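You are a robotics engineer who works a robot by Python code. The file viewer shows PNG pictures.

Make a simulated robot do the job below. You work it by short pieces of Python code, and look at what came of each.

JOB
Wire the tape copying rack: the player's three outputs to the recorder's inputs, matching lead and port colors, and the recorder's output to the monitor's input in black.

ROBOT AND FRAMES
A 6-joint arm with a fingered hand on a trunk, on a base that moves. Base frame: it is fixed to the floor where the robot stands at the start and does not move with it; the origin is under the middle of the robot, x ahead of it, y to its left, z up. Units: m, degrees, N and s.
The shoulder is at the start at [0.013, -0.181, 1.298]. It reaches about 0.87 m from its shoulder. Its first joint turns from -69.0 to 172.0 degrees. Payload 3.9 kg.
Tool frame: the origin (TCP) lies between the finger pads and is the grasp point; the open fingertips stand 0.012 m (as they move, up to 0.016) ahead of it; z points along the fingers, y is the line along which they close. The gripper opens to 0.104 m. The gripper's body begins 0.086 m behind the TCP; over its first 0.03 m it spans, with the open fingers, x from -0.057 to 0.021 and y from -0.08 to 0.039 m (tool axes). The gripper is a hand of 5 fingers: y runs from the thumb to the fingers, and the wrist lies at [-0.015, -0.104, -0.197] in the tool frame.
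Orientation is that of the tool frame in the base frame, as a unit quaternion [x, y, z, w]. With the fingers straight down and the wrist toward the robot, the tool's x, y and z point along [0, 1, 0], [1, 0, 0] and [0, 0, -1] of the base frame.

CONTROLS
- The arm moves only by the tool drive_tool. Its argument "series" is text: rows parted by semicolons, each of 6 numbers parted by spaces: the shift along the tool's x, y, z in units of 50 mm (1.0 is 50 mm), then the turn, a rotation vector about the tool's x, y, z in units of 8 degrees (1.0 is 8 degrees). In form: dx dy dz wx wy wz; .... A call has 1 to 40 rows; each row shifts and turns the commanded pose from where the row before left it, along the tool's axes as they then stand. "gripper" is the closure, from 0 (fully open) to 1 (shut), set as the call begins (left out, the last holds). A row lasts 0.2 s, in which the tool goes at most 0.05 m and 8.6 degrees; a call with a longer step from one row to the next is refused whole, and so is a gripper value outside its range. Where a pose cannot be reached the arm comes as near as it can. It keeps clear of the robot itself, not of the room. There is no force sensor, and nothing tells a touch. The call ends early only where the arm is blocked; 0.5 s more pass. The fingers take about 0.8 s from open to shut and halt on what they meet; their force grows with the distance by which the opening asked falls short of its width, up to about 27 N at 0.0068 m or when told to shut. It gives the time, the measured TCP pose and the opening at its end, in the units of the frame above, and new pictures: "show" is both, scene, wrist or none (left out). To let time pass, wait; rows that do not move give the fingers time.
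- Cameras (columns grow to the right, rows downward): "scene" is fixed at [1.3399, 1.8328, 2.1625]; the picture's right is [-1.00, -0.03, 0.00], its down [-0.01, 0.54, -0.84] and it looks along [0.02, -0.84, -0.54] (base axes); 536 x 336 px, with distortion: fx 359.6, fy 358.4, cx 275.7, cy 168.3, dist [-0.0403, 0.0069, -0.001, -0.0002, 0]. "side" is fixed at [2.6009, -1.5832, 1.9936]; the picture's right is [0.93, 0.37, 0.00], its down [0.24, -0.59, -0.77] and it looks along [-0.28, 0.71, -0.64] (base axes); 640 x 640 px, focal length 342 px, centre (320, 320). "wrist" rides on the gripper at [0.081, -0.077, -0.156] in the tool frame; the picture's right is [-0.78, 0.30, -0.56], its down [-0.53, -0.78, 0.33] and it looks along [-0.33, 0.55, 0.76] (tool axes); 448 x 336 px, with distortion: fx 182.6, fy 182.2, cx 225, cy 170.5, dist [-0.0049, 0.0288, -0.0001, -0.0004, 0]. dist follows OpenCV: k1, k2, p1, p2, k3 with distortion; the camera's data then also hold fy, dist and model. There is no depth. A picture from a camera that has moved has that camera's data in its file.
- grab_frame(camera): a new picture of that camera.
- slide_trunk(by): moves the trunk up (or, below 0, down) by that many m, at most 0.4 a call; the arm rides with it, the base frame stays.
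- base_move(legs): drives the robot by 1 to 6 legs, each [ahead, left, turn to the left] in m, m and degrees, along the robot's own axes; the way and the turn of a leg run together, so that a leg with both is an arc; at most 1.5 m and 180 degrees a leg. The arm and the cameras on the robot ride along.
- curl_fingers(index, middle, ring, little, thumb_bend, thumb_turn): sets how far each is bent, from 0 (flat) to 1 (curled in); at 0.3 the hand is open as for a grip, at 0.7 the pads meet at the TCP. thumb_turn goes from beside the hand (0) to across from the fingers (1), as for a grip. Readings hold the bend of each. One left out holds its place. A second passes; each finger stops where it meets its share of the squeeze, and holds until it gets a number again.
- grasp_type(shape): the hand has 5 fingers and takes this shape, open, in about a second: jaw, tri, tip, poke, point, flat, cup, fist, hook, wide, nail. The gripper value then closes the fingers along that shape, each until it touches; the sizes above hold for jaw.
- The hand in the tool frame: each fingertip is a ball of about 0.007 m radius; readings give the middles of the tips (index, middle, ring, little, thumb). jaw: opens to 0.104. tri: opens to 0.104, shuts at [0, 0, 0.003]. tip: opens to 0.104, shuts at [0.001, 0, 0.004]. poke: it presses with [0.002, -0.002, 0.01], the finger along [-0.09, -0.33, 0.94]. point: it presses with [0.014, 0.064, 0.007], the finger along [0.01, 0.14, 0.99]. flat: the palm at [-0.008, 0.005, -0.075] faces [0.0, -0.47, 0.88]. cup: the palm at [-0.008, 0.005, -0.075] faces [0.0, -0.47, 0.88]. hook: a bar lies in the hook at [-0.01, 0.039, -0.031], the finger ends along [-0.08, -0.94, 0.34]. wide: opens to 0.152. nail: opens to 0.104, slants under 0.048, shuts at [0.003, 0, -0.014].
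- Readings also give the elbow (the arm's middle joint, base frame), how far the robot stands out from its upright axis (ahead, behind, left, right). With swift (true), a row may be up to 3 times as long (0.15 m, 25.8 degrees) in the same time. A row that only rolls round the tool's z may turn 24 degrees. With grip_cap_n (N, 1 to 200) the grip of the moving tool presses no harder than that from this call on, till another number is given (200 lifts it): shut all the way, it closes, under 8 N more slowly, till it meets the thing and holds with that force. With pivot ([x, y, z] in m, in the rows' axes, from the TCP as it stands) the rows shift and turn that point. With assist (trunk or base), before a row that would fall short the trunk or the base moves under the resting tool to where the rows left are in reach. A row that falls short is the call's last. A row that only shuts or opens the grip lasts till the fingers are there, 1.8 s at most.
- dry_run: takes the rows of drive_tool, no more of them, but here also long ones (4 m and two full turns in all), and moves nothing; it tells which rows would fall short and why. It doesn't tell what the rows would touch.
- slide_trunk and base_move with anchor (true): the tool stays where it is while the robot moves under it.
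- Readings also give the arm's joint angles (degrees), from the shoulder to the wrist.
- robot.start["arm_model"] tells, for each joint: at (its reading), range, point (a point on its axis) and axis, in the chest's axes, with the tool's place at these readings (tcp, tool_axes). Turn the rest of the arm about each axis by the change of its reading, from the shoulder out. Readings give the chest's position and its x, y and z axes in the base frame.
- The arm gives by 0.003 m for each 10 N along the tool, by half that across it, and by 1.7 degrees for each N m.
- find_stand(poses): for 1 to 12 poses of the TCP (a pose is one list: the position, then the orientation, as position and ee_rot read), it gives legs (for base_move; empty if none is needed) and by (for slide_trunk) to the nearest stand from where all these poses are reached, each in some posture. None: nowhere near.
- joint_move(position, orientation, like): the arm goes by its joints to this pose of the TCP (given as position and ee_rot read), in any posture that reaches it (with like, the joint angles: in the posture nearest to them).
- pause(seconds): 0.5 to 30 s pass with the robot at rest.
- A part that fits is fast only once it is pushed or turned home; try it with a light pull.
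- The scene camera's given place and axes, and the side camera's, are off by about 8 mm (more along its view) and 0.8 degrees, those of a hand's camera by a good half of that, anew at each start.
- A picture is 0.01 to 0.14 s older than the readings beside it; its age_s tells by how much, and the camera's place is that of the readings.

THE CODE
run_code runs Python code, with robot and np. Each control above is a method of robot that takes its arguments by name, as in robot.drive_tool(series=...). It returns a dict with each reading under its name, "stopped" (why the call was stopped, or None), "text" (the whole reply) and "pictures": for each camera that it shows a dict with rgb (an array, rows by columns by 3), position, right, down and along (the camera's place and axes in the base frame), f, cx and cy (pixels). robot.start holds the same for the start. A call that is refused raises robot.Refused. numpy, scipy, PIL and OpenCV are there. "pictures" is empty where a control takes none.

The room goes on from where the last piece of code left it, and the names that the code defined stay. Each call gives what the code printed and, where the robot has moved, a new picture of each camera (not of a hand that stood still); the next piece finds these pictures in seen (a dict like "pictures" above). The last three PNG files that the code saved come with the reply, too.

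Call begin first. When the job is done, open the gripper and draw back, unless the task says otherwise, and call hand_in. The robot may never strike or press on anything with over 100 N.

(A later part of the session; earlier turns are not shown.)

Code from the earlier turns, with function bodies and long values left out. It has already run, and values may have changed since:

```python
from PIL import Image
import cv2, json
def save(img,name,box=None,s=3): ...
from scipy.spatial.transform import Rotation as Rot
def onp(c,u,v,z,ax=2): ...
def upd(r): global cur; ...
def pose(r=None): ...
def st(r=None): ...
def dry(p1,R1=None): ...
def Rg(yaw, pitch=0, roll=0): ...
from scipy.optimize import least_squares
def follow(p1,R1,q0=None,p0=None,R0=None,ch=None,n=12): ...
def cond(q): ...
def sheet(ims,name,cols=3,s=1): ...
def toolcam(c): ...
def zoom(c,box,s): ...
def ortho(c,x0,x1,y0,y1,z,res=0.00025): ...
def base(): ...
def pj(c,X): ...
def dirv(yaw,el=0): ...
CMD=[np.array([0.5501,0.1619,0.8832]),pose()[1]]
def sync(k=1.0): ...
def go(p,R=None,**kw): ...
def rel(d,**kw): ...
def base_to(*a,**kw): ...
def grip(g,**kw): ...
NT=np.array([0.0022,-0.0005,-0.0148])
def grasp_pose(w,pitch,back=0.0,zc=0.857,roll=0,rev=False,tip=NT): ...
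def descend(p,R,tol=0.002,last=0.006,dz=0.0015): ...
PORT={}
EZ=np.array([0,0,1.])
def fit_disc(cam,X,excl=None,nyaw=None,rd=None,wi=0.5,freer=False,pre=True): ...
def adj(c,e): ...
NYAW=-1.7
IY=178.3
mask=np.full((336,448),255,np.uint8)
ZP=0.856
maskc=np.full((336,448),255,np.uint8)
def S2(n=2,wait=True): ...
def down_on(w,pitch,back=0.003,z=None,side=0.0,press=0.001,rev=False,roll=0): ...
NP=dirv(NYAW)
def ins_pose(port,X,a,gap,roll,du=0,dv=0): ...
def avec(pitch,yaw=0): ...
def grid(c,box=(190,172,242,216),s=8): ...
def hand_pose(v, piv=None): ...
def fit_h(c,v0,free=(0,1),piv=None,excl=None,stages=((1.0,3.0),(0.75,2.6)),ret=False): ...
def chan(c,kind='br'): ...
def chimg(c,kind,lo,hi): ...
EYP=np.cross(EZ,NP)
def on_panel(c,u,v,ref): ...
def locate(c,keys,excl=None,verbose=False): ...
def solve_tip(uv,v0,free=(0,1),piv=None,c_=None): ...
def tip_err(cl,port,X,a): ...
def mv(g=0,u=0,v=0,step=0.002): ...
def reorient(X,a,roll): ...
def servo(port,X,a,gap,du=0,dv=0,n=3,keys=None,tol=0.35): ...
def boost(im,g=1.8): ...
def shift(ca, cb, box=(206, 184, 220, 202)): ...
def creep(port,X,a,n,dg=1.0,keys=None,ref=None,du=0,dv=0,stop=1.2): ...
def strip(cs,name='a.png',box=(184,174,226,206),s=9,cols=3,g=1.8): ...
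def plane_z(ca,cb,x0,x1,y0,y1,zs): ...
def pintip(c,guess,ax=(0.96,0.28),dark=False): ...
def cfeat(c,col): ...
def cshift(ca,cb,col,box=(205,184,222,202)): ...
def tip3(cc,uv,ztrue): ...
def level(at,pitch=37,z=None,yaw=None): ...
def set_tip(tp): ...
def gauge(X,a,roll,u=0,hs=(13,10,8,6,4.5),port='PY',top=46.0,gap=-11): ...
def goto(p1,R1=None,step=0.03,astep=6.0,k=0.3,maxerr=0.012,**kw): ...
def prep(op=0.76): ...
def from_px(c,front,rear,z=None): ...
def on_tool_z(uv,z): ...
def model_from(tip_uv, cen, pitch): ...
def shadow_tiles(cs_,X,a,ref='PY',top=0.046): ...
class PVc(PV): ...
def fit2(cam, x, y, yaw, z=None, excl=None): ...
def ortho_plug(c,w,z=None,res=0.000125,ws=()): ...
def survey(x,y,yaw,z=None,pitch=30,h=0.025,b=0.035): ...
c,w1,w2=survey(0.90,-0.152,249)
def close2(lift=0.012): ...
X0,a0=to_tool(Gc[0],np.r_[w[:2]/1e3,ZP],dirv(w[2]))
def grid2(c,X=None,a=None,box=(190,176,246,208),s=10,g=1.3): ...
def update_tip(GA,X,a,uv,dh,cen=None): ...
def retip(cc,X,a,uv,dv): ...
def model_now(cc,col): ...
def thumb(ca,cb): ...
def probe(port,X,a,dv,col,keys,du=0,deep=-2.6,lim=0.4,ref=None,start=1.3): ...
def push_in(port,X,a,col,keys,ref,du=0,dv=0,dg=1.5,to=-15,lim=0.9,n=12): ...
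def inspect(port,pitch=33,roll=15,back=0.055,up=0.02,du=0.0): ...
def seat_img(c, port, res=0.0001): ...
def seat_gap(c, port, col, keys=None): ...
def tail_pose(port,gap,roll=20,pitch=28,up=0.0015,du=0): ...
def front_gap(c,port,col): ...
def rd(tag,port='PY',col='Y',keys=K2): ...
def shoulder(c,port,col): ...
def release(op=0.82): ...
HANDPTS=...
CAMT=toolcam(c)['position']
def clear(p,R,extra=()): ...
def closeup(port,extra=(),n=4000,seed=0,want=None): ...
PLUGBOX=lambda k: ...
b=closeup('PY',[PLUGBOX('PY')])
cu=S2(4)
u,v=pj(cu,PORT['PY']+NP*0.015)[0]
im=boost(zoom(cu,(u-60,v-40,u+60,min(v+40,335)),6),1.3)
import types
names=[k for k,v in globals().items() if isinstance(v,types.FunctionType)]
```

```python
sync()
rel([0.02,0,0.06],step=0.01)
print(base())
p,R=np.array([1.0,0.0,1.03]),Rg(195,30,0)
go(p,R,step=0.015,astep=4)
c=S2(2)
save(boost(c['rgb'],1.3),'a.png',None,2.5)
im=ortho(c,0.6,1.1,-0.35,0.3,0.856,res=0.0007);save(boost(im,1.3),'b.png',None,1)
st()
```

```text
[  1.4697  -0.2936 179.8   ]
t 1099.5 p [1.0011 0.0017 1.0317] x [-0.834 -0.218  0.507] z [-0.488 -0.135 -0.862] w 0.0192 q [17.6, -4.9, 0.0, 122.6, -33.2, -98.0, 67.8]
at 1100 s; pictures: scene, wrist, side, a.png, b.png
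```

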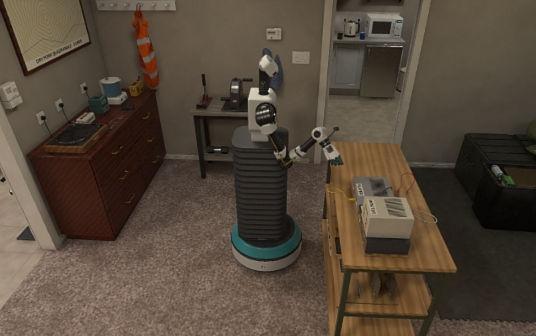

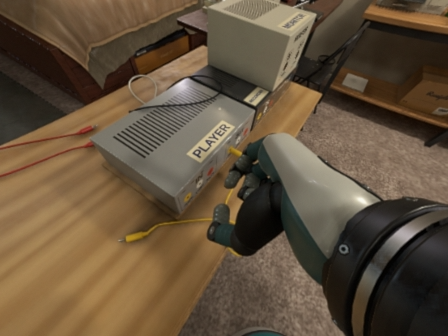

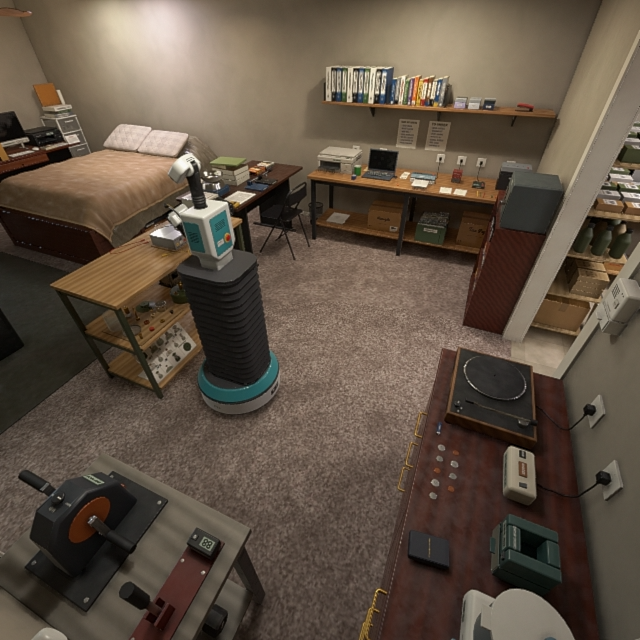

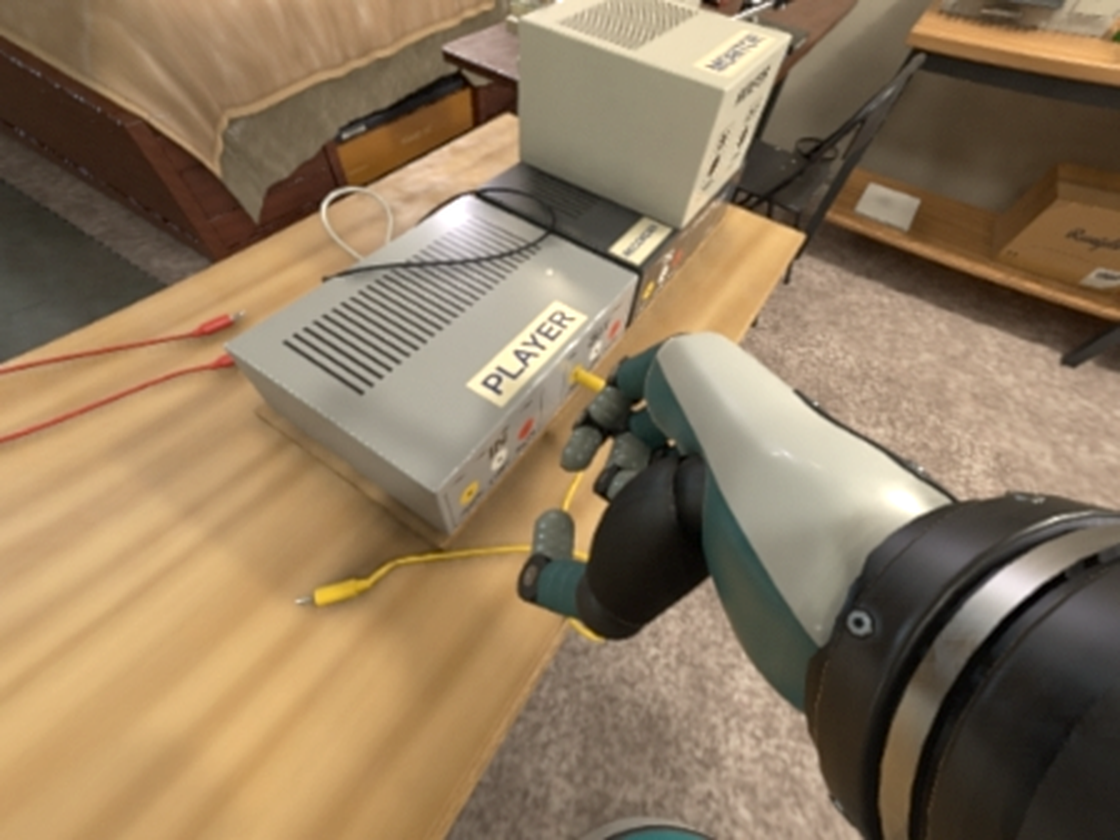

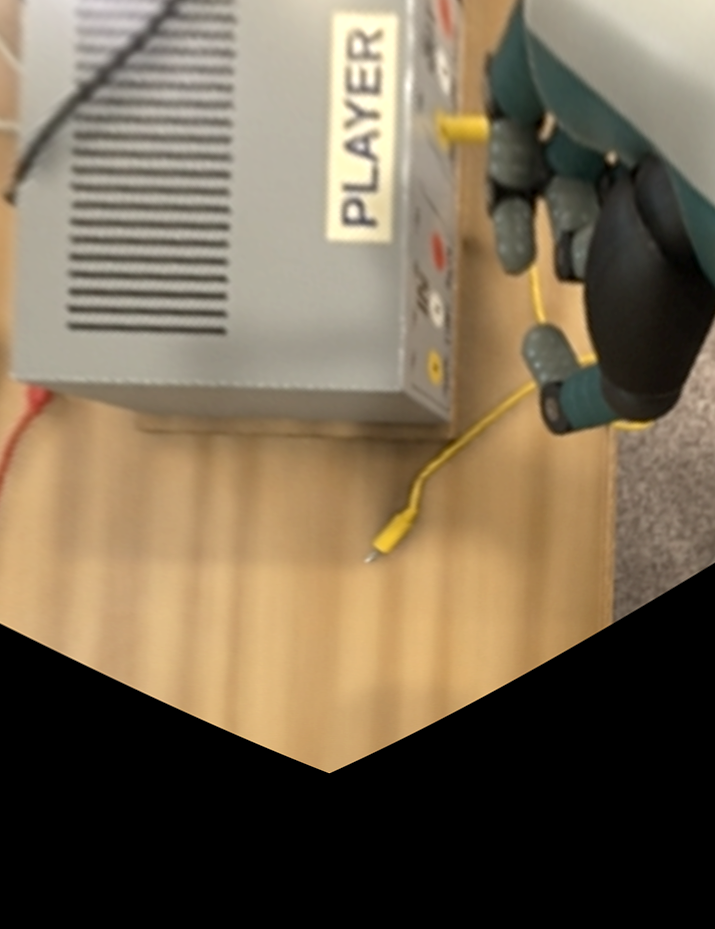

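```python
base_to(1.43,-0.42,180)
prep(0.76)
c,w1,w2=survey(0.873,-0.075,228)
sheet([ortho_plug(c,w1,ws=(w2,))],'a.png',1,1.5)
save(boost(c['rgb'],1.3),'b.png',None,2)
st()
```

```text
base [1.4294, -0.4192, 179.5] tcp [0.9607, -0.1226, 1.0309]
Traceback (most recent call last):
  File "code88", line 23, in survey
    z=z or ZP;look(x,y,yaw,z=z,pitch=pitch,h=h,b=b);c=S2(3,False)
              ~~~~^^^^^^^^^^^^^^^^^^^^^^^^^^^^^^^^^
  File "code43", line 6, in look
    go(p,R);return fix(snap(n=2))
    ~~^^^^^
  File "code20", line 23, in go
    return goto(p,R,**kw)
  File "code80", line 18, in goto
    if np.linalg.norm(e)>maxerr: sync();raise Exception('pose error %s %s'%(e.round(4),r['text']))
                                        ^^^^^^^^^^^^^^^^^^^^^^^^^^^^^^^^^^^^^^^^^^^^^^^^^^^^^^^^^^
Exception: pose error [ 0.0025 -0.0053  0.0128] time: 1105.9
position: [0.8949, -0.058, 0.8799]
ee_rot: [-0.392, 0.885, -0.073, -0.238]
gripper_width: 0.025
shape: fingers
bend: [0.71, 1.0, 1.0, 1.0, 0.5, 1.0]
fingertips: [[0.0015, 0.0197, -0.0142], [-0.0095, -0.007, -0.0567], [-0.0247, -0.0102, -0.063], [-0.0357, -0.0091, -0.0669], [0.0014, -0.0206, -0.0153]]
joint angles: [8.6, 22.0, 0.0, 97.5, 10.0, -58.0, 56.5]
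elbow: [1.3459, -0.1148, 0.9786]
joints allow a turn about the tool's z of: [140.0, -120.0]
trunk travel left (down, up): [-0.379, 0.078]
robot x, y, heading: [1.4298, -0.4196, 179.6]
stands out: [0.576, 0.285, 0.284, 0.441]
chest position: [1.4596, -0.422, 1.2749]
chest axes: [[-0.9999, 0.0074, -0.0134], [-0.0074, -1.0, -0.0027], [-0.0134, -0.0026, 0.9999]]
at 1106 s; pictures: scene, wrist, side
```

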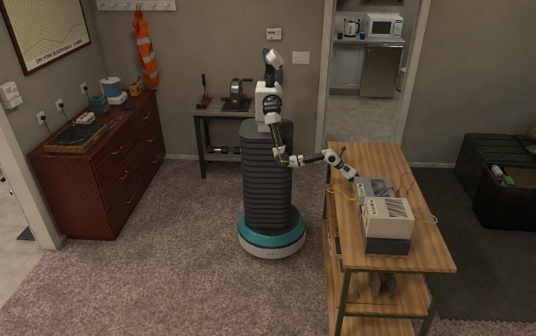

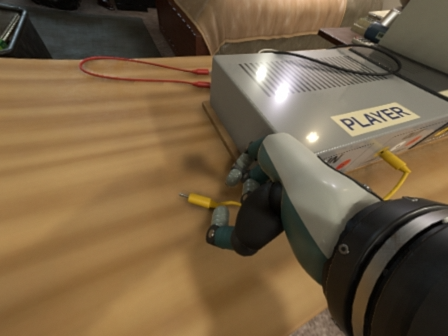

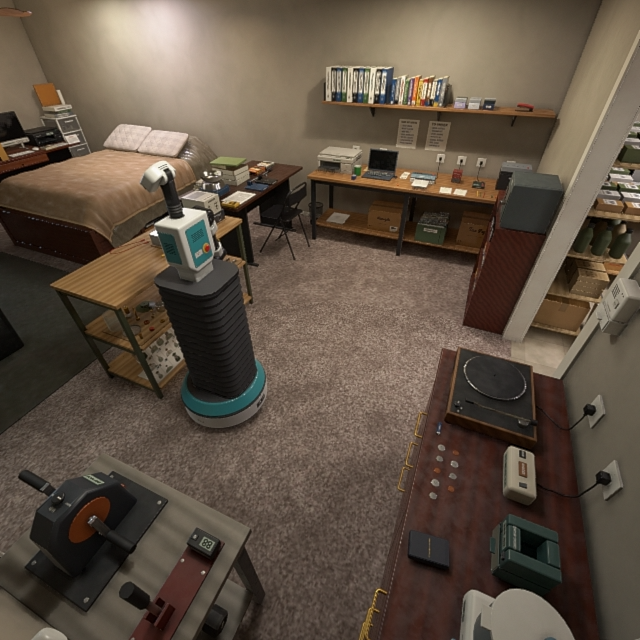

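```python
p,R=pose()
print('clear',clear(p,R))
rel([0.0,-0.02,0.07],step=0.015)
c=S2(3)
cl=locate(c,['IY','IW','IR','PW','PR'],verbose=True)
im=zoom(c,(220,60,448,230),4)
for k in ['IY','IW','IR','PY','PW','PR','RY']:
    uv=pj(c,PORT[k])[0];cv2.circle(im,(int((uv[0]-220)*4),int((uv[1]-60)*4)),3,(0,255,0),-1)
save(im,'a.png',None,1)
print(HANDPTS.shape,HANDPTS.min(0),HANDPTS.max(0));print(HANDPTS.round(3))
```

```text
clear 0.0
Traceback (most recent call last):
  File "code113", line 3, in <module>
    rel([0.0,-0.02,0.07],step=0.015)
    ~~~^^^^^^^^^^^^^^^^^^^^^^^^^^^^^
  File "code20", line 25, in rel
    kw.setdefault('k',0);kw.setdefault('step',0.005);return goto(CMD[0]+np.array(d),**kw)
                                                            ~~~~^^^^^^^^^^^^^^^^^^^^^^^^^
  File "code80", line 18, in goto
    if np.linalg.norm(e)>maxerr: sync();raise Exception('pose error %s %s'%(e.round(4),r['text']))
                                        ^^^^^^^^^^^^^^^^^^^^^^^^^^^^^^^^^^^^^^^^^^^^^^^^^^^^^^^^^^
Exception: pose error [-0.0044  0.01   -0.0129] time: 1107.4
position: [0.8905, -0.068, 0.937]
ee_rot: [-0.392, 0.883, -0.103, -0.237]
gripper_width: 0.025
shape: fingers
bend: [0.71, 1.0, 1.0, 1.0, 0.5, 1.0]
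fingertips: [[0.0015, 0.0197, -0.0142], [-0.0095, -0.007, -0.0567], [-0.0247, -0.0102, -0.063], [-0.0357, -0.0091, -0.0669], [0.0014, -0.0206, -0.0153]]
joint angles: [11.7, 24.4, 0.0, 105.9, 14.7, -70.0, 58.4]
elbow: [1.3312, -0.0975, 0.9846]
joints allow a turn about the tool's z of: [70.0, -160.0]
trunk travel left (down, up): [-0.379, 0.078]
robot x, y, heading: [1.4293, -0.4191, 179.6]
stands out: [0.581, 0.284, 0.284, 0.433]
chest position: [1.4535, -0.415, 1.2765]
chest axes: [[-0.9998, 0.0078, -0.0179], [-0.0078, -1.0, 0.0029], [-0.0179, 0.003, 0.9998]]
at 1107 s; pictures: scene, wrist, side
```

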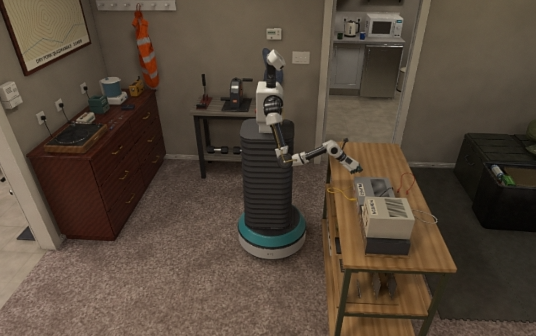

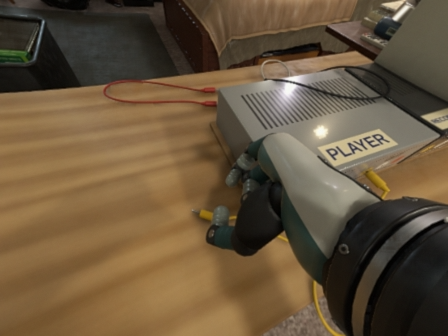

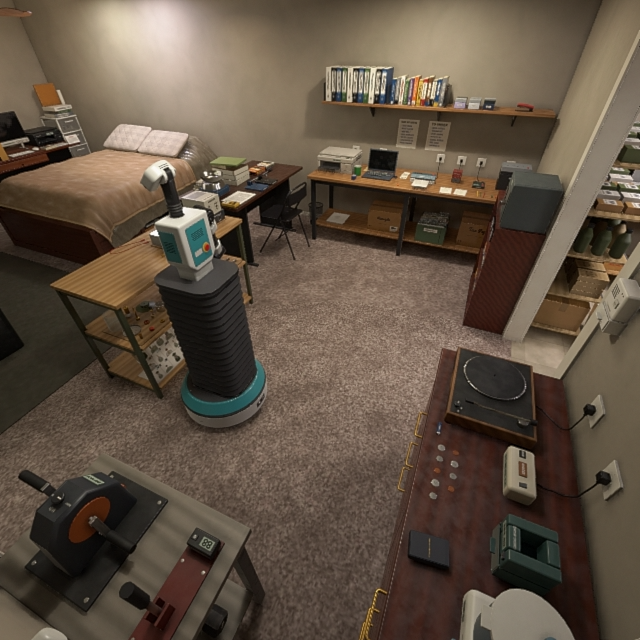

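```python
sync()
print(HANDPTS.shape);print(HANDPTS.round(3))
go(np.array([1.03,0.0,1.03]),Rg(180,30,0),step=0.015,astep=4)
c=S2(3)
cl=locate(c,['IY','IW','IR','PW','PR','RY'],verbose=True)
im=zoom(c,(120,60,348,230),4)
for k in ['IY','IW','IR','PY','PW','PR','RY']:
    uv=pj(c,PORT[k])[0];cv2.circle(im,(int((uv[0]-120)*4),int((uv[1]-60)*4)),3,(0,255,0),-1)
save(im,'a.png',None,1)
```

```text
(19, 3)
[[-0.058 -0.06  -0.03 ]
 [-0.058 -0.06  -0.08 ]
 [-0.058 -0.06  -0.13 ]
 [-0.058  0.045 -0.03 ]
 [-0.058  0.045 -0.08 ]
 [-0.058  0.045 -0.13 ]
 [ 0.024 -0.06  -0.03 ]
 [ 0.024 -0.06  -0.08 ]
 [ 0.024 -0.06  -0.13 ]
 [ 0.024  0.045 -0.03 ]
 [ 0.024  0.045 -0.08 ]
 [ 0.024  0.045 -0.13 ]
 [ 0.003 -0.04  -0.006]
 [ 0.003  0.03  -0.006]
 [ 0.045 -0.104 -0.197]
 [-0.075 -0.104 -0.197]
 [-0.015 -0.044 -0.197]
 [-0.015 -0.164 -0.197]
 [-0.015 -0.104 -0.137]]
corr [ -1.27  -0.22   0.02  -3.1    1.65 -14.56] {'IY': [-0.11, -0.77], 'IW': [-2.63, 3.36], 'IR': [-0.01, -2.39], 'PW': [1.25, 0.65], 'RY': [0.11, 0.04]}
at 1112 s; pictures: scene, wrist, side, a.png
```

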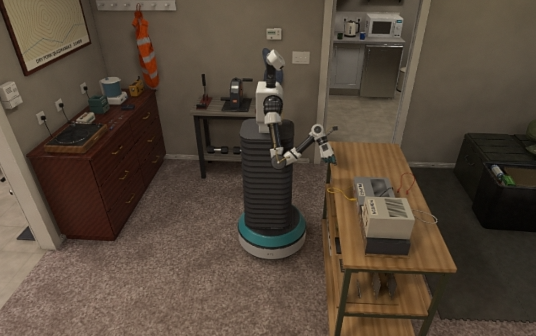

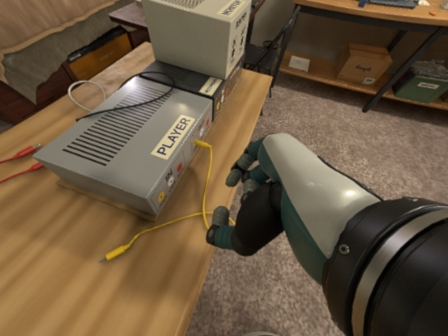

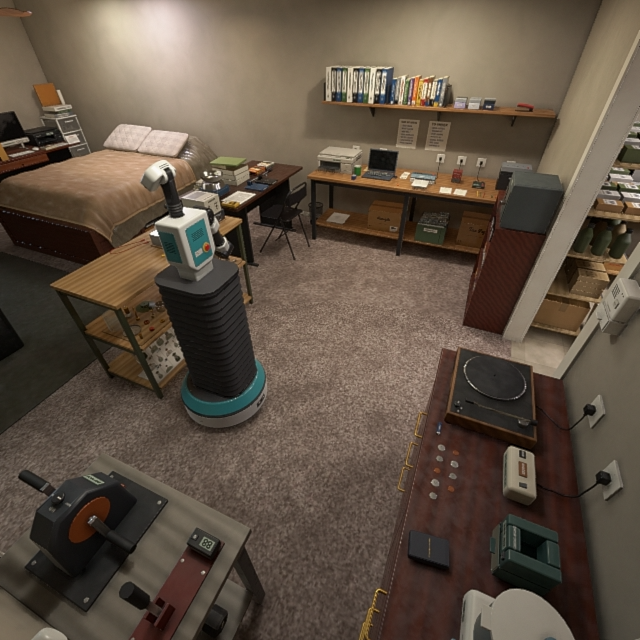

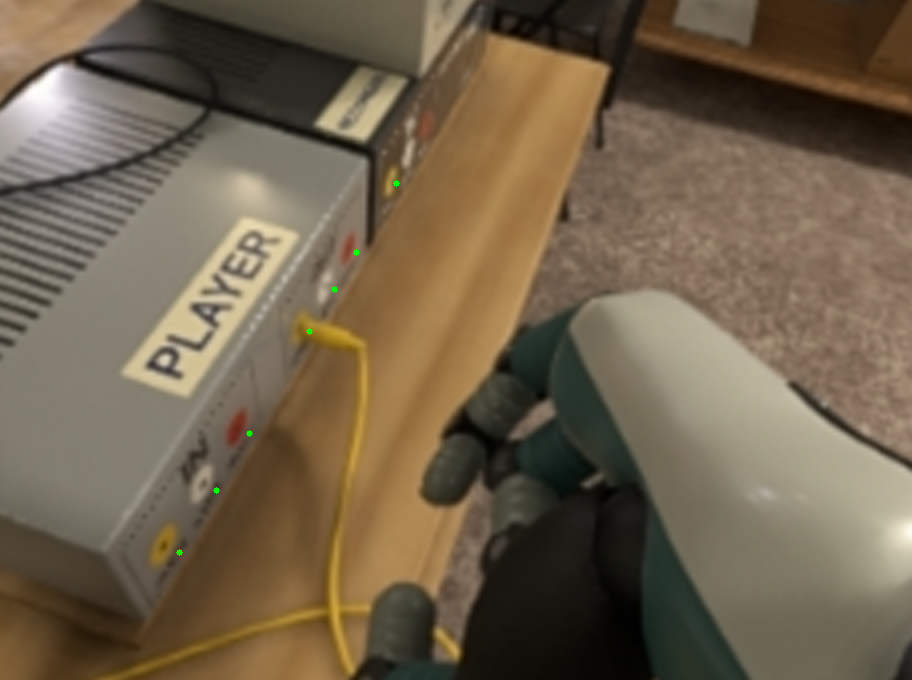

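```python
def box_pts():
    xs=np.linspace(-0.058,0.024,5);P=[]
    for z in np.linspace(-0.03,-0.13,6):
        for x in xs:
            for y in np.linspace(-0.06,0.045,6):
                if x in(xs[0],xs[-1]) or y in(-0.06,0.045) or z==-0.03: P.append((x,y,z))
    return np.r_[np.array(P),HANDPTS[12:]]
HP=box_pts()
RACK=[((0.712,-0.003,0.85),(0.928,0.285,0.943)),((0.722,0.285,0.85),(0.937,0.565,0.943)),((0.73,0.372,0.94),(0.936,0.54,1.08))]
def rclear(p,R,extra=()):
    Pw=p+np.r_[HP,[CAMT]]@R.T;rad=np.r_[np.zeros(len(HP)),0.025];m=9
    for lo,hi in RACK+list(extra):
        o=np.maximum(np.array(lo)-Pw,Pw-np.array(hi));d=np.linalg.norm(np.maximum(o,0),axis=1)+np.minimum(o.max(1),0)-rad;m=min(m,d.min())
    return m
def pclear(p1,R1,n=10):
    p0,R0=CMD;rv=Rot.from_matrix(R0.T@R1).as_rotvec()
    return min(rclear(p0+s*(np.array(p1)-p0),R0@Rot.from_rotvec(rv*s).as_matrix()) for s in np.linspace(0.1,1,n))
def go(p,R=None,mc=0.004,**kw):
    if R is None:R=CMD[1]
    q,m=follow(p,R)
    if q is None: raise Exception('path fails at %.2f'%m)
    if cond(q)<0.035: raise Exception('near singular %s'%q.round())
    cl_=pclear(p,R)
    if cl_<mc: raise Exception('too near the rack %.4f'%cl_)
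    return goto(p,R,**kw)
print('contact pose',rclear(np.array([0.8949,-0.058,0.8799]),Rot.from_quat([-0.392,0.885,-0.073,-0.238]).as_matrix()))
base_to(1.47,-0.29,180)
V=[c]
for p,R in ((np.array([1.02,0.10,0.95]),Rg(180,35,0)),(np.array([1.03,0.22,0.96]),Rg(180,40,0)),(np.array([1.04,0.14,0.93]),Rg(160,50,0))):
    try:
        go(p,R,step=0.015,astep=4);V.append(S2(3))
    except Exception as e: print(e)
ims=[]
for v in V[1:]:
    im=cv2.resize(boost(v['rgb'],1.2),None,fx=2,fy=2,interpolation=cv2.INTER_CUBIC)
    for k in ['IY','IW','IR','PY','PW','PR','RY','RW','RR']:
        uv=pj(v,PORT[k])[0];cv2.circle(im,(int(uv[0]*2+.5),int(uv[1]*2+.5)),2,(0,255,0),-1)
    ims.append(im)
sheet(ims,'a.png',2)
```

```text
contact pose -0.021414053392760923
base [1.4679, -0.2884, 179.7] tcp [1.0691, 0.1288, 1.0306]
at 1123 s; pictures: scene, wrist, side, a.png
```

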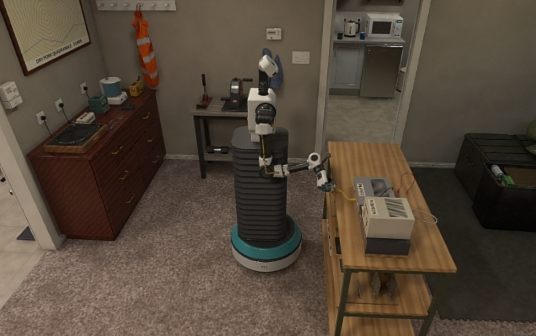

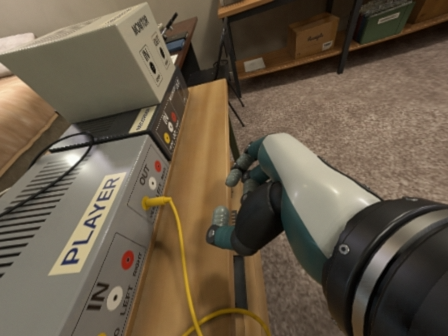

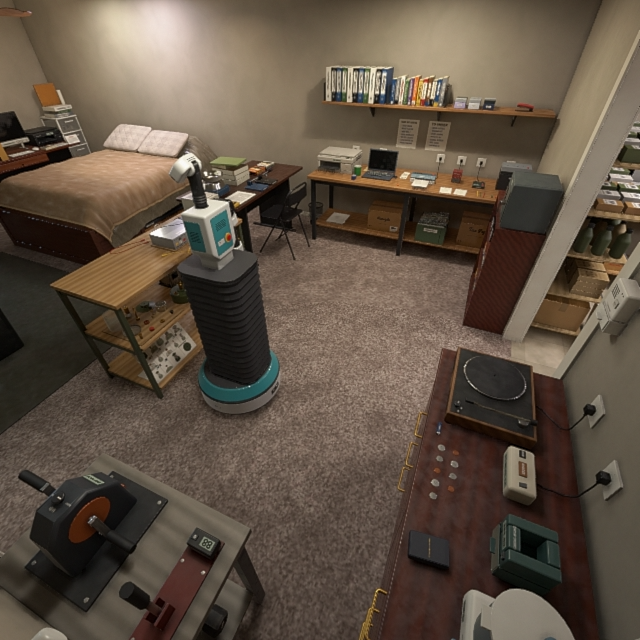

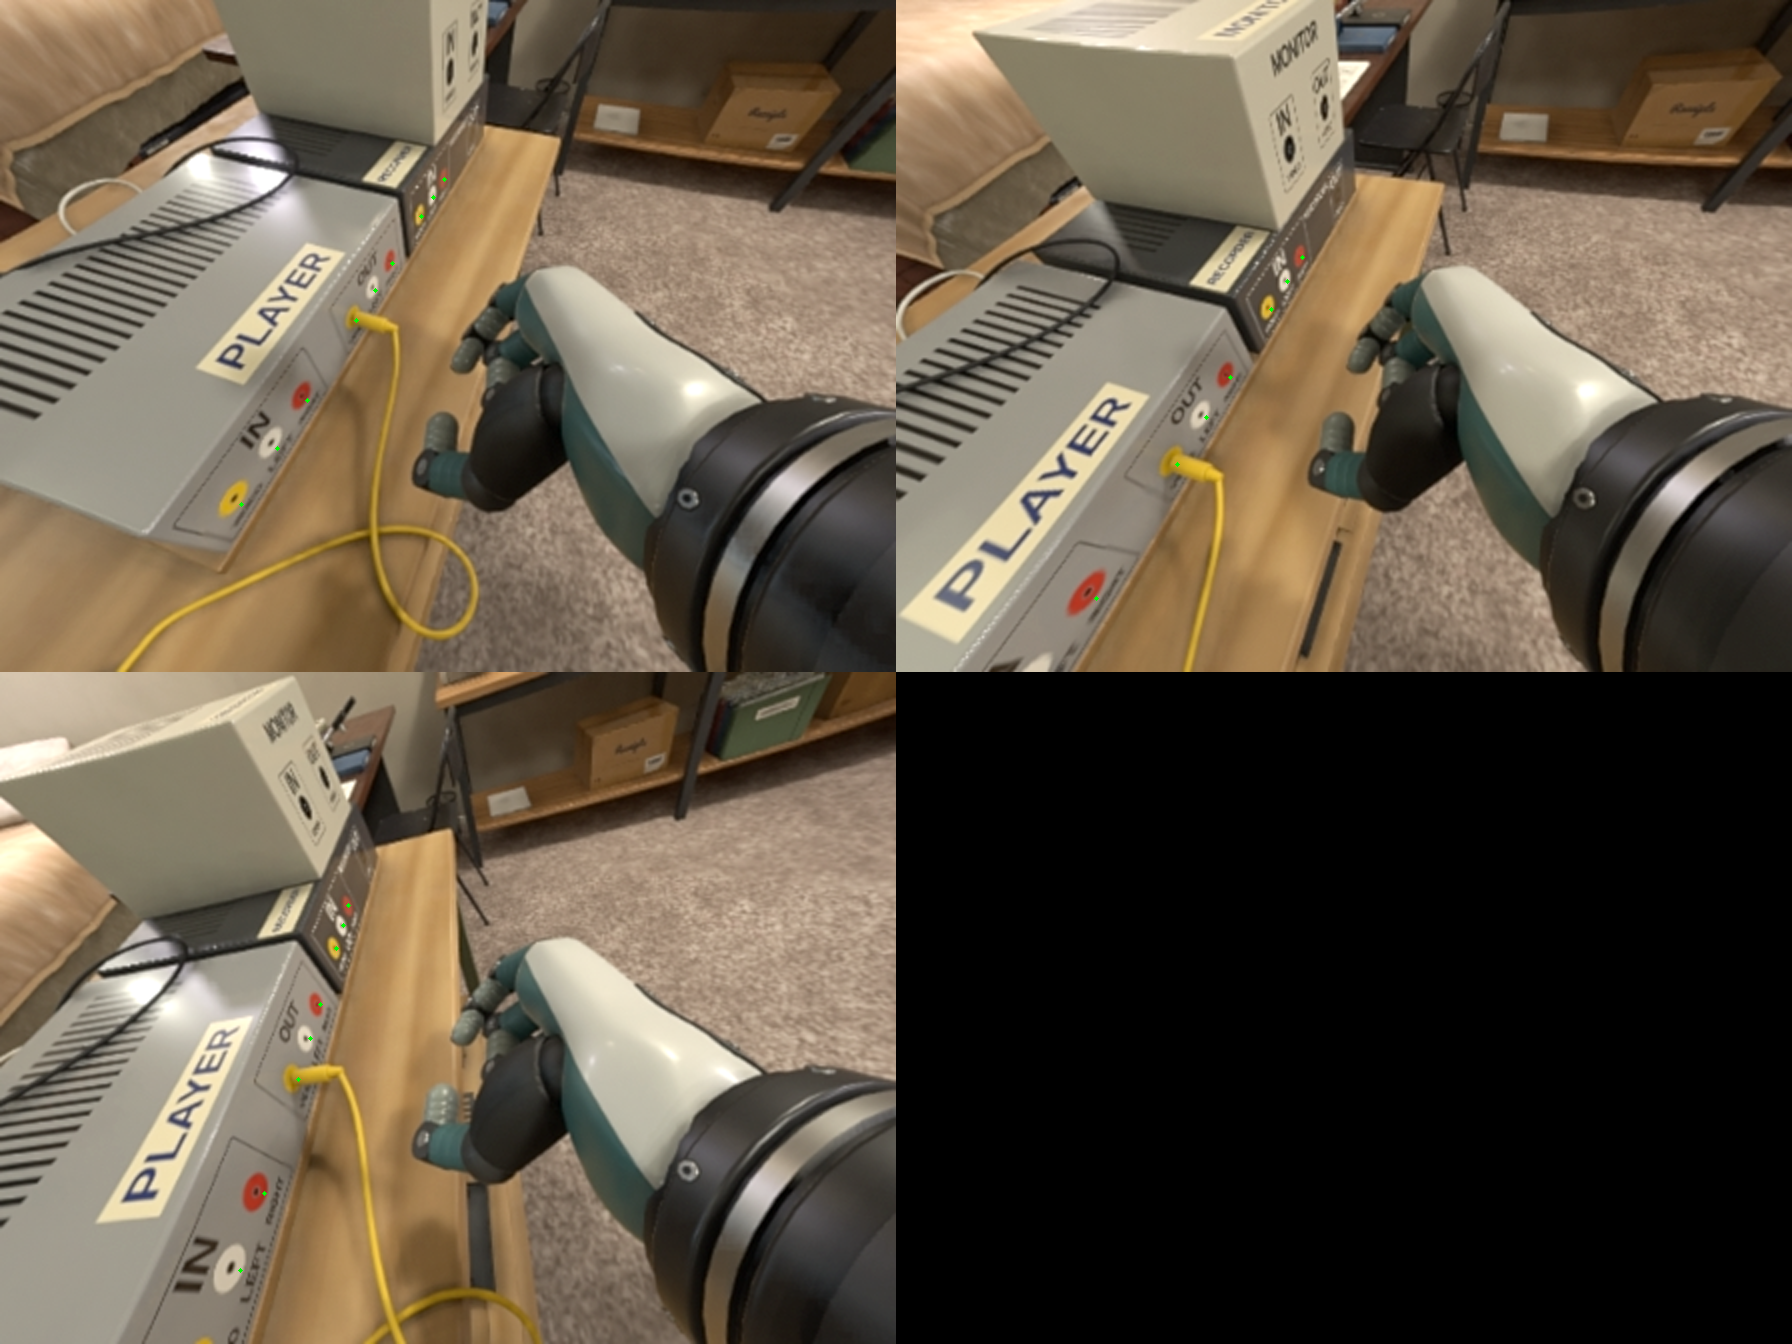

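```python
PORT0={k:v.copy() for k,v in PORT.items()};NP0=NP.copy();NYAW0=NYAW
def rack_T(x,P=None):
    P=P or PORT;Rz=Rot.from_euler('z',x[2],degrees=True).as_matrix();o=P['PR']
    return {k:o+Rz@(v-o)+np.r_[x[:2]/1e3,0] for k,v in P.items()}
def fit_rack(V,keys,x0=(0,0,0),it=3):
    x=np.array(x0,float)
    for _ in range(it):
        Pn=rack_T(x);ob=[]
        for i,v in enumerate(V):
            for k in keys:
                u,w=pj(v,Pn[k])[0]
                if not(8<u<438 and 8<w<326) or maskc[int(w),int(u)]==0 or (Pn[k]-v['position'])@v['along']<0.03: continue
                try: X=fit_disc(v,Pn[k],excl=maskc,pre=True,wi=0.4)
                except Exception: continue
                uv=pj(v,X)[0]
                if np.linalg.norm(uv-[u,w])<4: ob.append((i,k,uv))
        def f(y):
            Pn=rack_T(y[:3]);cs=[adj(v,y[3+6*i:9+6*i]/1e3) for i,v in enumerate(V)]
            return np.r_[np.concatenate([(pj(cs[i],Pn[k])[0]-uv)/0.2 for i,k,uv in ob]),(y[3:].reshape(-1,6)/[.6,.6,.6,1.5,1.5,1.5]).ravel()]
        s=least_squares(f,np.r_[x,np.zeros(6*len(V))],loss='soft_l1');x=s.x[:3];print(x.round(2),len(ob),np.median(np.abs(s.fun[:2*len(ob)]))*0.2, s.x[3:].reshape(-1,6).round(1).tolist())
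    return x
xr=fit_rack(V,['IY','IW','IR','PW','PR','RY','RW','RR'],(-3,0,-0.4))
# the earlier picture
R=Rg(195,30,0);zz=np.array([-0.488,-0.135,-0.862]);xx=np.array([-0.834,-0.218,0.507]);R=np.stack([xx,np.cross(zz,xx),zz],1);R=Rot.from_matrix(R).as_matrix()
tc=toolcam(c);p=np.array([1.0011,0.0017,1.0317])
for k,uv in (('IY',(467,495)),('IR',(525,430)),('PR',(616,329)),('RY',(649,291))):
    print(k,(np.array(uv)+.5)/2.5-.5,pj(tc,R.T@(PORT[k]-p))[0].round(1),pj(tc,R.T@(rack_T(xr)[k]-p))[0].round(1))
```

```text
[-4.91  1.65 -0.73] 29 0.054330411082730734 [[0.5, 0.1, 0.1, 1.1, -0.8, -1.1], [-0.7, -0.2, -0.3, -0.8, 0.5, 0.7], [0.3, 0.3, -0.2, 0.1, -0.6, -0.6], [-0.1, -0.2, 0.1, 0.2, 0.2, 0.8]]
[-4.93  1.66 -0.74] 29 0.048766917332152104 [[0.4, 0.1, 0.0, 0.9, -0.7, -1.3], [-0.8, -0.2, -0.3, -0.7, 0.5, 0.7], [0.2, 0.3, -0.2, 0.2, -0.5, -0.6], [-0.1, -0.2, 0.1, 0.7, 0.2, 1.0]]
[-4.92  1.66 -0.74] 29 0.04901244103517399 [[0.4, 0.1, 0.1, 0.9, -0.7, -1.3], [-0.7, -0.2, -0.3, -0.6, 0.5, 0.7], [0.2, 0.3, -0.2, 0.2, -0.5, -0.6], [-0.1, -0.2, 0.1, 0.7, 0.2, 1.0]]
IY [186.5 197.7] [187.6 197. ] [184.9 194.2]
IR [209.7 171.7] [210.1 171.4] [207.9 169.3]
PR [246.1 131.3] [245.5 131.5] [244.1 130.3]
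RY [259.3 116.1] [259.  116.1] [258.  115.2]
at 1123 s; pictures: none, as the robot has not moved
```

```python
def apply_rack(xr):
    global NYAW,NP,EYP,IY,RACK
    Pn=rack_T(xr)
    for k in Pn: PORT[k]=Pn[k]
    NYAW=NYAW+xr[2];NP=dirv(NYAW);EYP=np.cross(EZ,NP);IY=180+NYAW
    print(NYAW,{k:v.round(4).tolist() for k,v in PORT.items()})
apply_rack(xr)
# rack boxes in the rack's own frame (g along NP from the panel, u along the panel from PY, z)
def rackf(P): 
    d=np.atleast_2d(P)-PORT['PY'];return np.c_[d@NP,d@EYP,np.atleast_2d(P)[:,2]]
v=V[1]
for nm,uv in (('corner top',(140/2,533/2)),): print(nm,rackf(onp(v,*uv,0.942)))
print(rackf(np.array([PORT[k] for k in PORT])).round(4),list(PORT))
RK=[((-0.205,-0.185,0.85),(0.001,0.104,0.943)),((-0.205,0.104,0.85),(0.001,0.39,0.943)),((-0.2,0.195,0.94),(0.002,0.365,1.08))]
def rclear(p,R,extra=()):
    Pw=rackf(p+np.r_[HP,[CAMT]]@R.T);rad=np.r_[np.zeros(len(HP)),0.025];m=9
    for lo,hi in RK+list(extra):
        o=np.maximum(np.array(lo)-Pw,Pw-np.array(hi));d=np.linalg.norm(np.maximum(o,0),axis=1)+np.minimum(o.max(1),0)-rad;m=min(m,d.min())
    return m
for yaw in (200,210,220,228):
    print(yaw,[round(rclear(*grasp_pose([873,-75,yaw],pt,back=0.003))*1e3) for pt in (0,10,20,30)])
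print([round(rclear(*ins_pose(k,X0,a0,0.002,22))*1e3) for k in ('PY','RY','RR')])
```

```text
-2.436550661360579 {'PY': [0.9186, 0.1789, 0.896], 'PW': [0.9203, 0.2149, 0.896], 'PR': [0.9218, 0.2506, 0.8962], 'RY': [0.9248, 0.3246, 0.8958], 'RW': [0.9265, 0.3607, 0.896], 'RR': [0.9282, 0.3964, 0.8963], 'MI': [0.9287, 0.4177, 0.992], 'MO': [0.9323, 0.4973, 0.9922], 'RO': [0.9325, 0.5074, 0.896], 'IY': [0.9123, 0.0312, 0.896], 'IW': [0.9138, 0.0669, 0.896], 'IR': [0.9154, 0.1029, 0.896]}
corner top [[-0.0013 -0.1738  0.942 ]]
[[ 0.      0.      0.896 ]
 [ 0.0002  0.036   0.896 ]
 [ 0.0002  0.0718  0.8962]
 [-0.      0.1458  0.8958]
 [ 0.0001  0.1819  0.896 ]
 [ 0.0004  0.2177  0.8963]
 [-0.0001  0.2389  0.992 ]
 [ 0.0001  0.3187  0.9922]
 [-0.      0.3288  0.896 ]
 [ 0.     -0.1479  0.896 ]
 [-0.     -0.1122  0.896 ]
 [ 0.     -0.0761  0.896 ]] ['PY', 'PW', 'PR', 'RY', 'RW', 'RR', 'MI', 'MO', 'RO', 'IY', 'IW', 'IR']
Traceback (most recent call last):
  File "code117", line 21, in <module>
    print(yaw,[round(rclear(*grasp_pose([873,-75,yaw],pt,back=0.003))*1e3) for pt in (0,10,20,30)])
                             ~~~~~~~~~~^^^^^^^^^^^^^^^^^^^^^^^^^^^^^
  File "code29", line 9, in grasp_pose
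    tgt=np.r_[w[:2]/1e3,zc]-a*back
              ~~~~~^~~~
TypeError: unsupported operand type(s) for /: 'list' and 'float'
at 1123 s; pictures: none, as the robot has not moved
```

```python
RK=[((-0.205,-0.178,0.85),(0.001,0.104,0.943)),((-0.205,0.104,0.85),(0.001,0.39,0.943)),((-0.2,0.195,0.94),(0.002,0.365,1.08))]
for yaw in (190,200,210,220,228):
    print(yaw,[round(rclear(*grasp_pose(np.array([873,-75,yaw]),pt,back=0.003))*1e3) for pt in (0,10,20,30)])
print([round(rclear(*ins_pose(k,X0,a0,0.002,22))*1e3) for k in ('PY','RY','RR')])
print('contact pose',rclear(np.array([0.8949,-0.058,0.8799]),Rot.from_quat([-0.392,0.885,-0.073,-0.238]).as_matrix()))
go(np.array([0.98,-0.02,1.0]),Rg(195,25,0),step=0.015,astep=4)
c=S2(3)
im=ortho(c,0.75,1.1,-0.2,0.15,0.856,res=0.0004);save(boost(im,1.3),'b.png',None,1)
```

```text
190 [24, 23, 23, 23]
200 [13, 13, 13, 13]
210 [5, 1, 1, 1]
220 [1, -7, -9, -7]
228 [0, -9, -17, -17]
[22, 22, 15]
contact pose -0.0105318547272573
Traceback (most recent call last):
  File "code118", line 6, in <module>
    go(np.array([0.98,-0.02,1.0]),Rg(195,25,0),step=0.015,astep=4)
    ~~^^^^^^^^^^^^^^^^^^^^^^^^^^^^^^^^^^^^^^^^^^^^^^^^^^^^^^^^^^^^
  File "code115", line 25, in go
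    return goto(p,R,**kw)
  File "code80", line 11, in goto
    if 'short' in d['text'] and 'none' not in d['text'].lower() and 'no row' not in d['text'].lower(): raise Exception('dry run: '+d['text'])
                                                                                                       ^^^^^^^^^^^^^^^^^^^^^^^^^^^^^^^^^^^^^^
Exception: dry run: would fall short: row 8 (row 8: the arm would meet the robot's body; short by 0.012 m and 3.0 degrees; the last pose is in reach with the trunk moved by -0.05 m; with assist the robot looks for a place from which the rows are in reach)
fingertips at the last pose, as now bent (base frame): [[0.978, 0.001, 1.013], [1.013, -0.017, 1.047], [1.029, -0.016, 1.046], [1.04, -0.012, 1.045], [0.989, -0.037, 1.014]]
at 1123 s; pictures: scene, wrist, side
```

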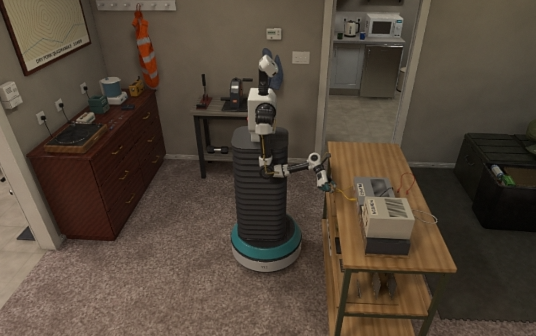

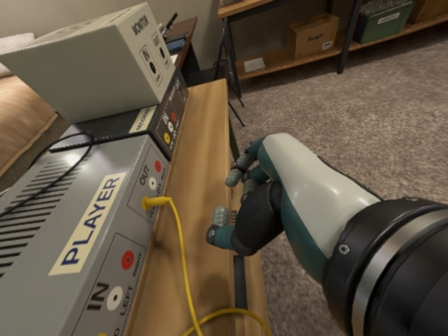

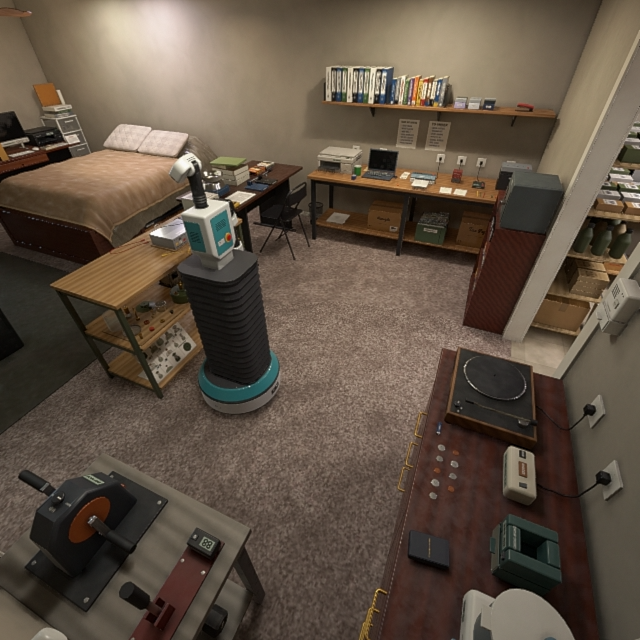

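```python
go(np.array([1.03,0.12,1.01]),Rg(195,28,0),step=0.015,astep=4)
base_to(1.44,-0.46,180)
c,w1,w2=None,None,None
R=Rg(200,25,0);p=np.array([0.873,-0.08,ZP+0.03])-dirv(200)*0.02-R@NT
print(rclear(p,R))
go(p+[0,0,0.1],R,step=0.015,astep=4)
go(p,R,step=0.012,astep=4)
c=S2(3)
w1=fit2(c,0.873,-0.075,228);print(w1)
sheet([ortho_plug(c,w1)],'a.png',1,1.5)
```

```text
base [1.4361, -0.461, 179.6] tcp [0.9986, -0.0502, 1.0099]
0.017417280517808068
[874.2309 -73.6124 227.696 ]
at 1133 s; pictures: scene, wrist, side, a.png
```

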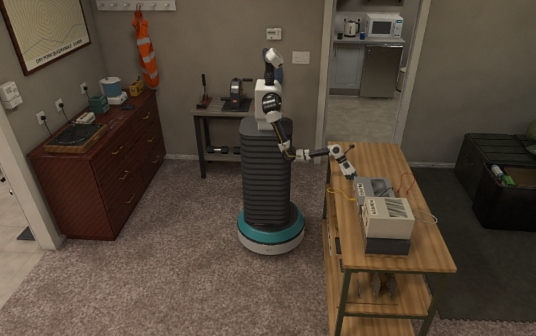

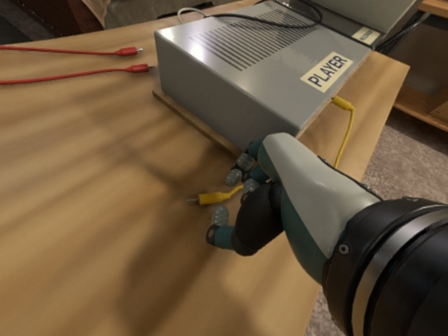

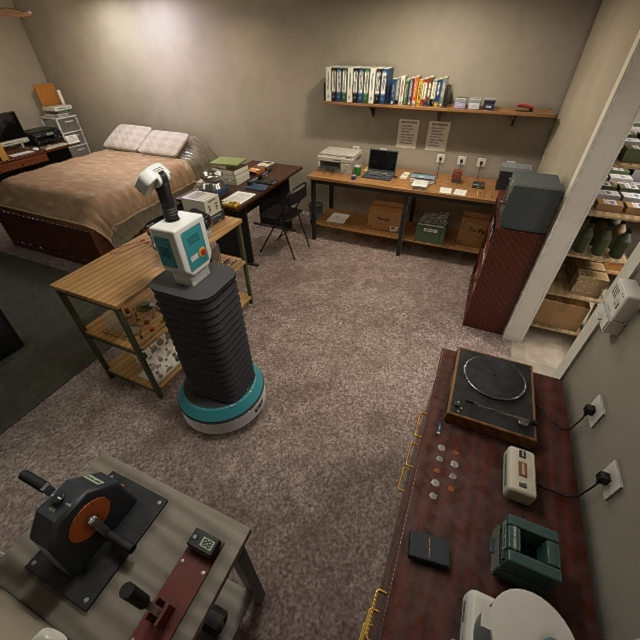

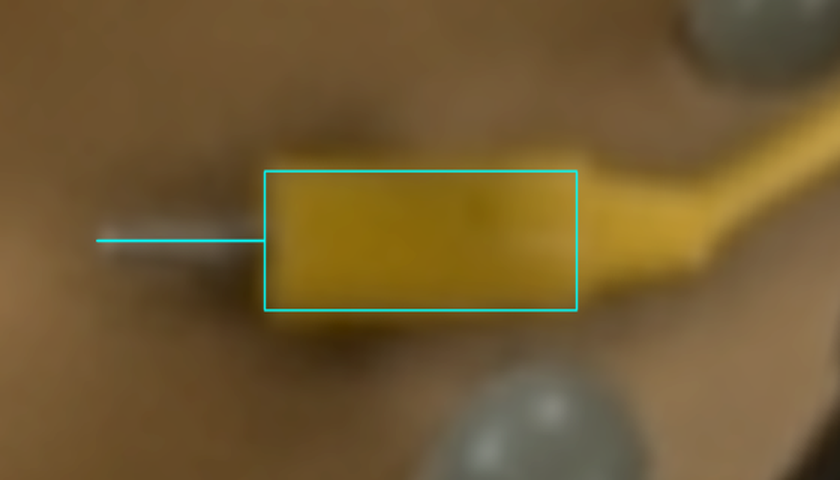

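```python
w=np.array([w1[0],w1[1],206.0])
print(rclear(*grasp_pose(w,18,back=0.0)))
c0,dz=down_on(w,18,back=0.0)
cs=close2(0.008)
sheet([grid2(x,box=(180,165,260,225),s=6) for x in cs],'a.png',3)
```

```text
0.005049272219278587
down, err 0.0011
pitch 18 tip z above axis 0.0022
width 0.0081 0.008 [0.0032, 0.0094, -0.0134] [0.0023, -0.0132, -0.0146]
at 1143 s; pictures: scene, wrist, side, a.png
```

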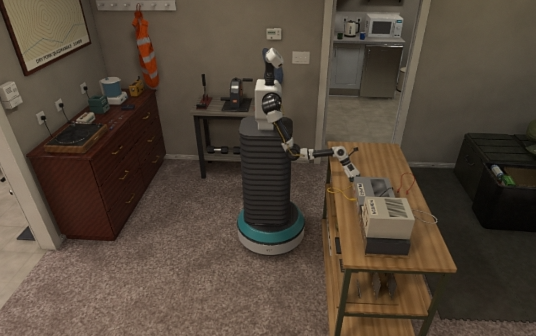

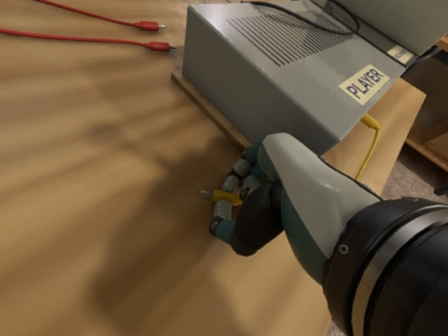

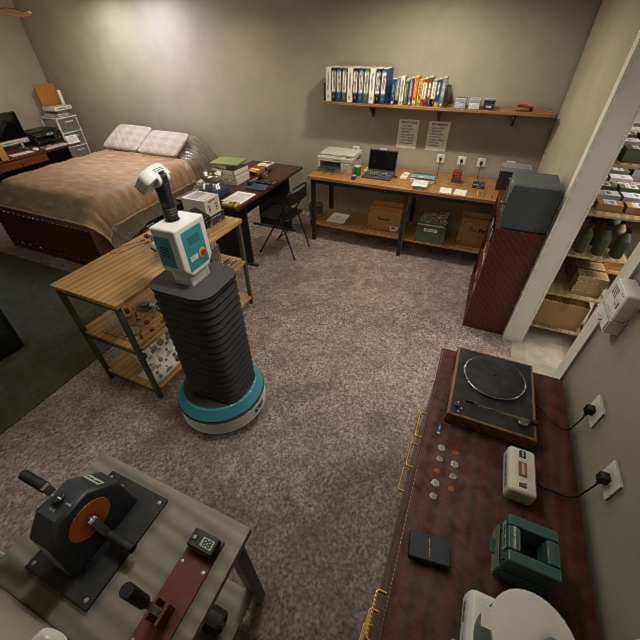

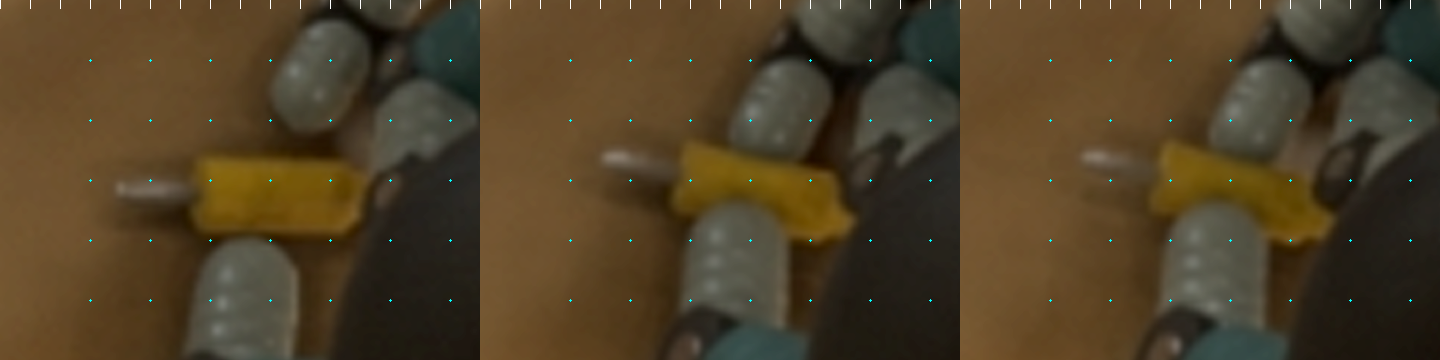

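```python
for x,y in ((900,-130),(920,-120),(940,-120),(920,-140),(960,-100)):
    print(x,y,[round(rclear(*grasp_pose(np.array([x,y,yaw]),30,back=0.003))*1e3) for yaw in (220,230,240,250)])
wt=np.array([925,-135,238.0])
p,R=grasp_pose(wt,18,zc=ZP+0.012,back=0.0)
p0,R0=CMD
go(np.r_[0.915,-0.125,p0[2]],R0,step=0.008)
go(p,R,step=0.008,astep=3)
p,R=grasp_pose(wt,18,zc=ZP+0.0022,back=0.0)
descend(p,R)
release(0.76);upd(robot.pause(seconds=0.5))
rel([0,0,0.02])
prep(0.76)
c,w1,w2=survey(wt[0]/1e3,wt[1]/1e3,wt[2])
sheet([ortho_plug(c,w1,ws=(w2,))],'a.png',1,1.5)
```

```text
900 -130 [47, 30, 12, 10]
920 -120 [52, 38, 22, 4]
940 -120 [65, 54, 39, 22]
920 -140 [68, 51, 32, 20]
960 -100 [63, 56, 47, 34]
down, err -0.0007
chroma [ 925.1389 -134.7213  245.287 ] shade [ 924.2182 -134.6369  247.6612]
at 1156 s; pictures: scene, wrist, side, a.png
```

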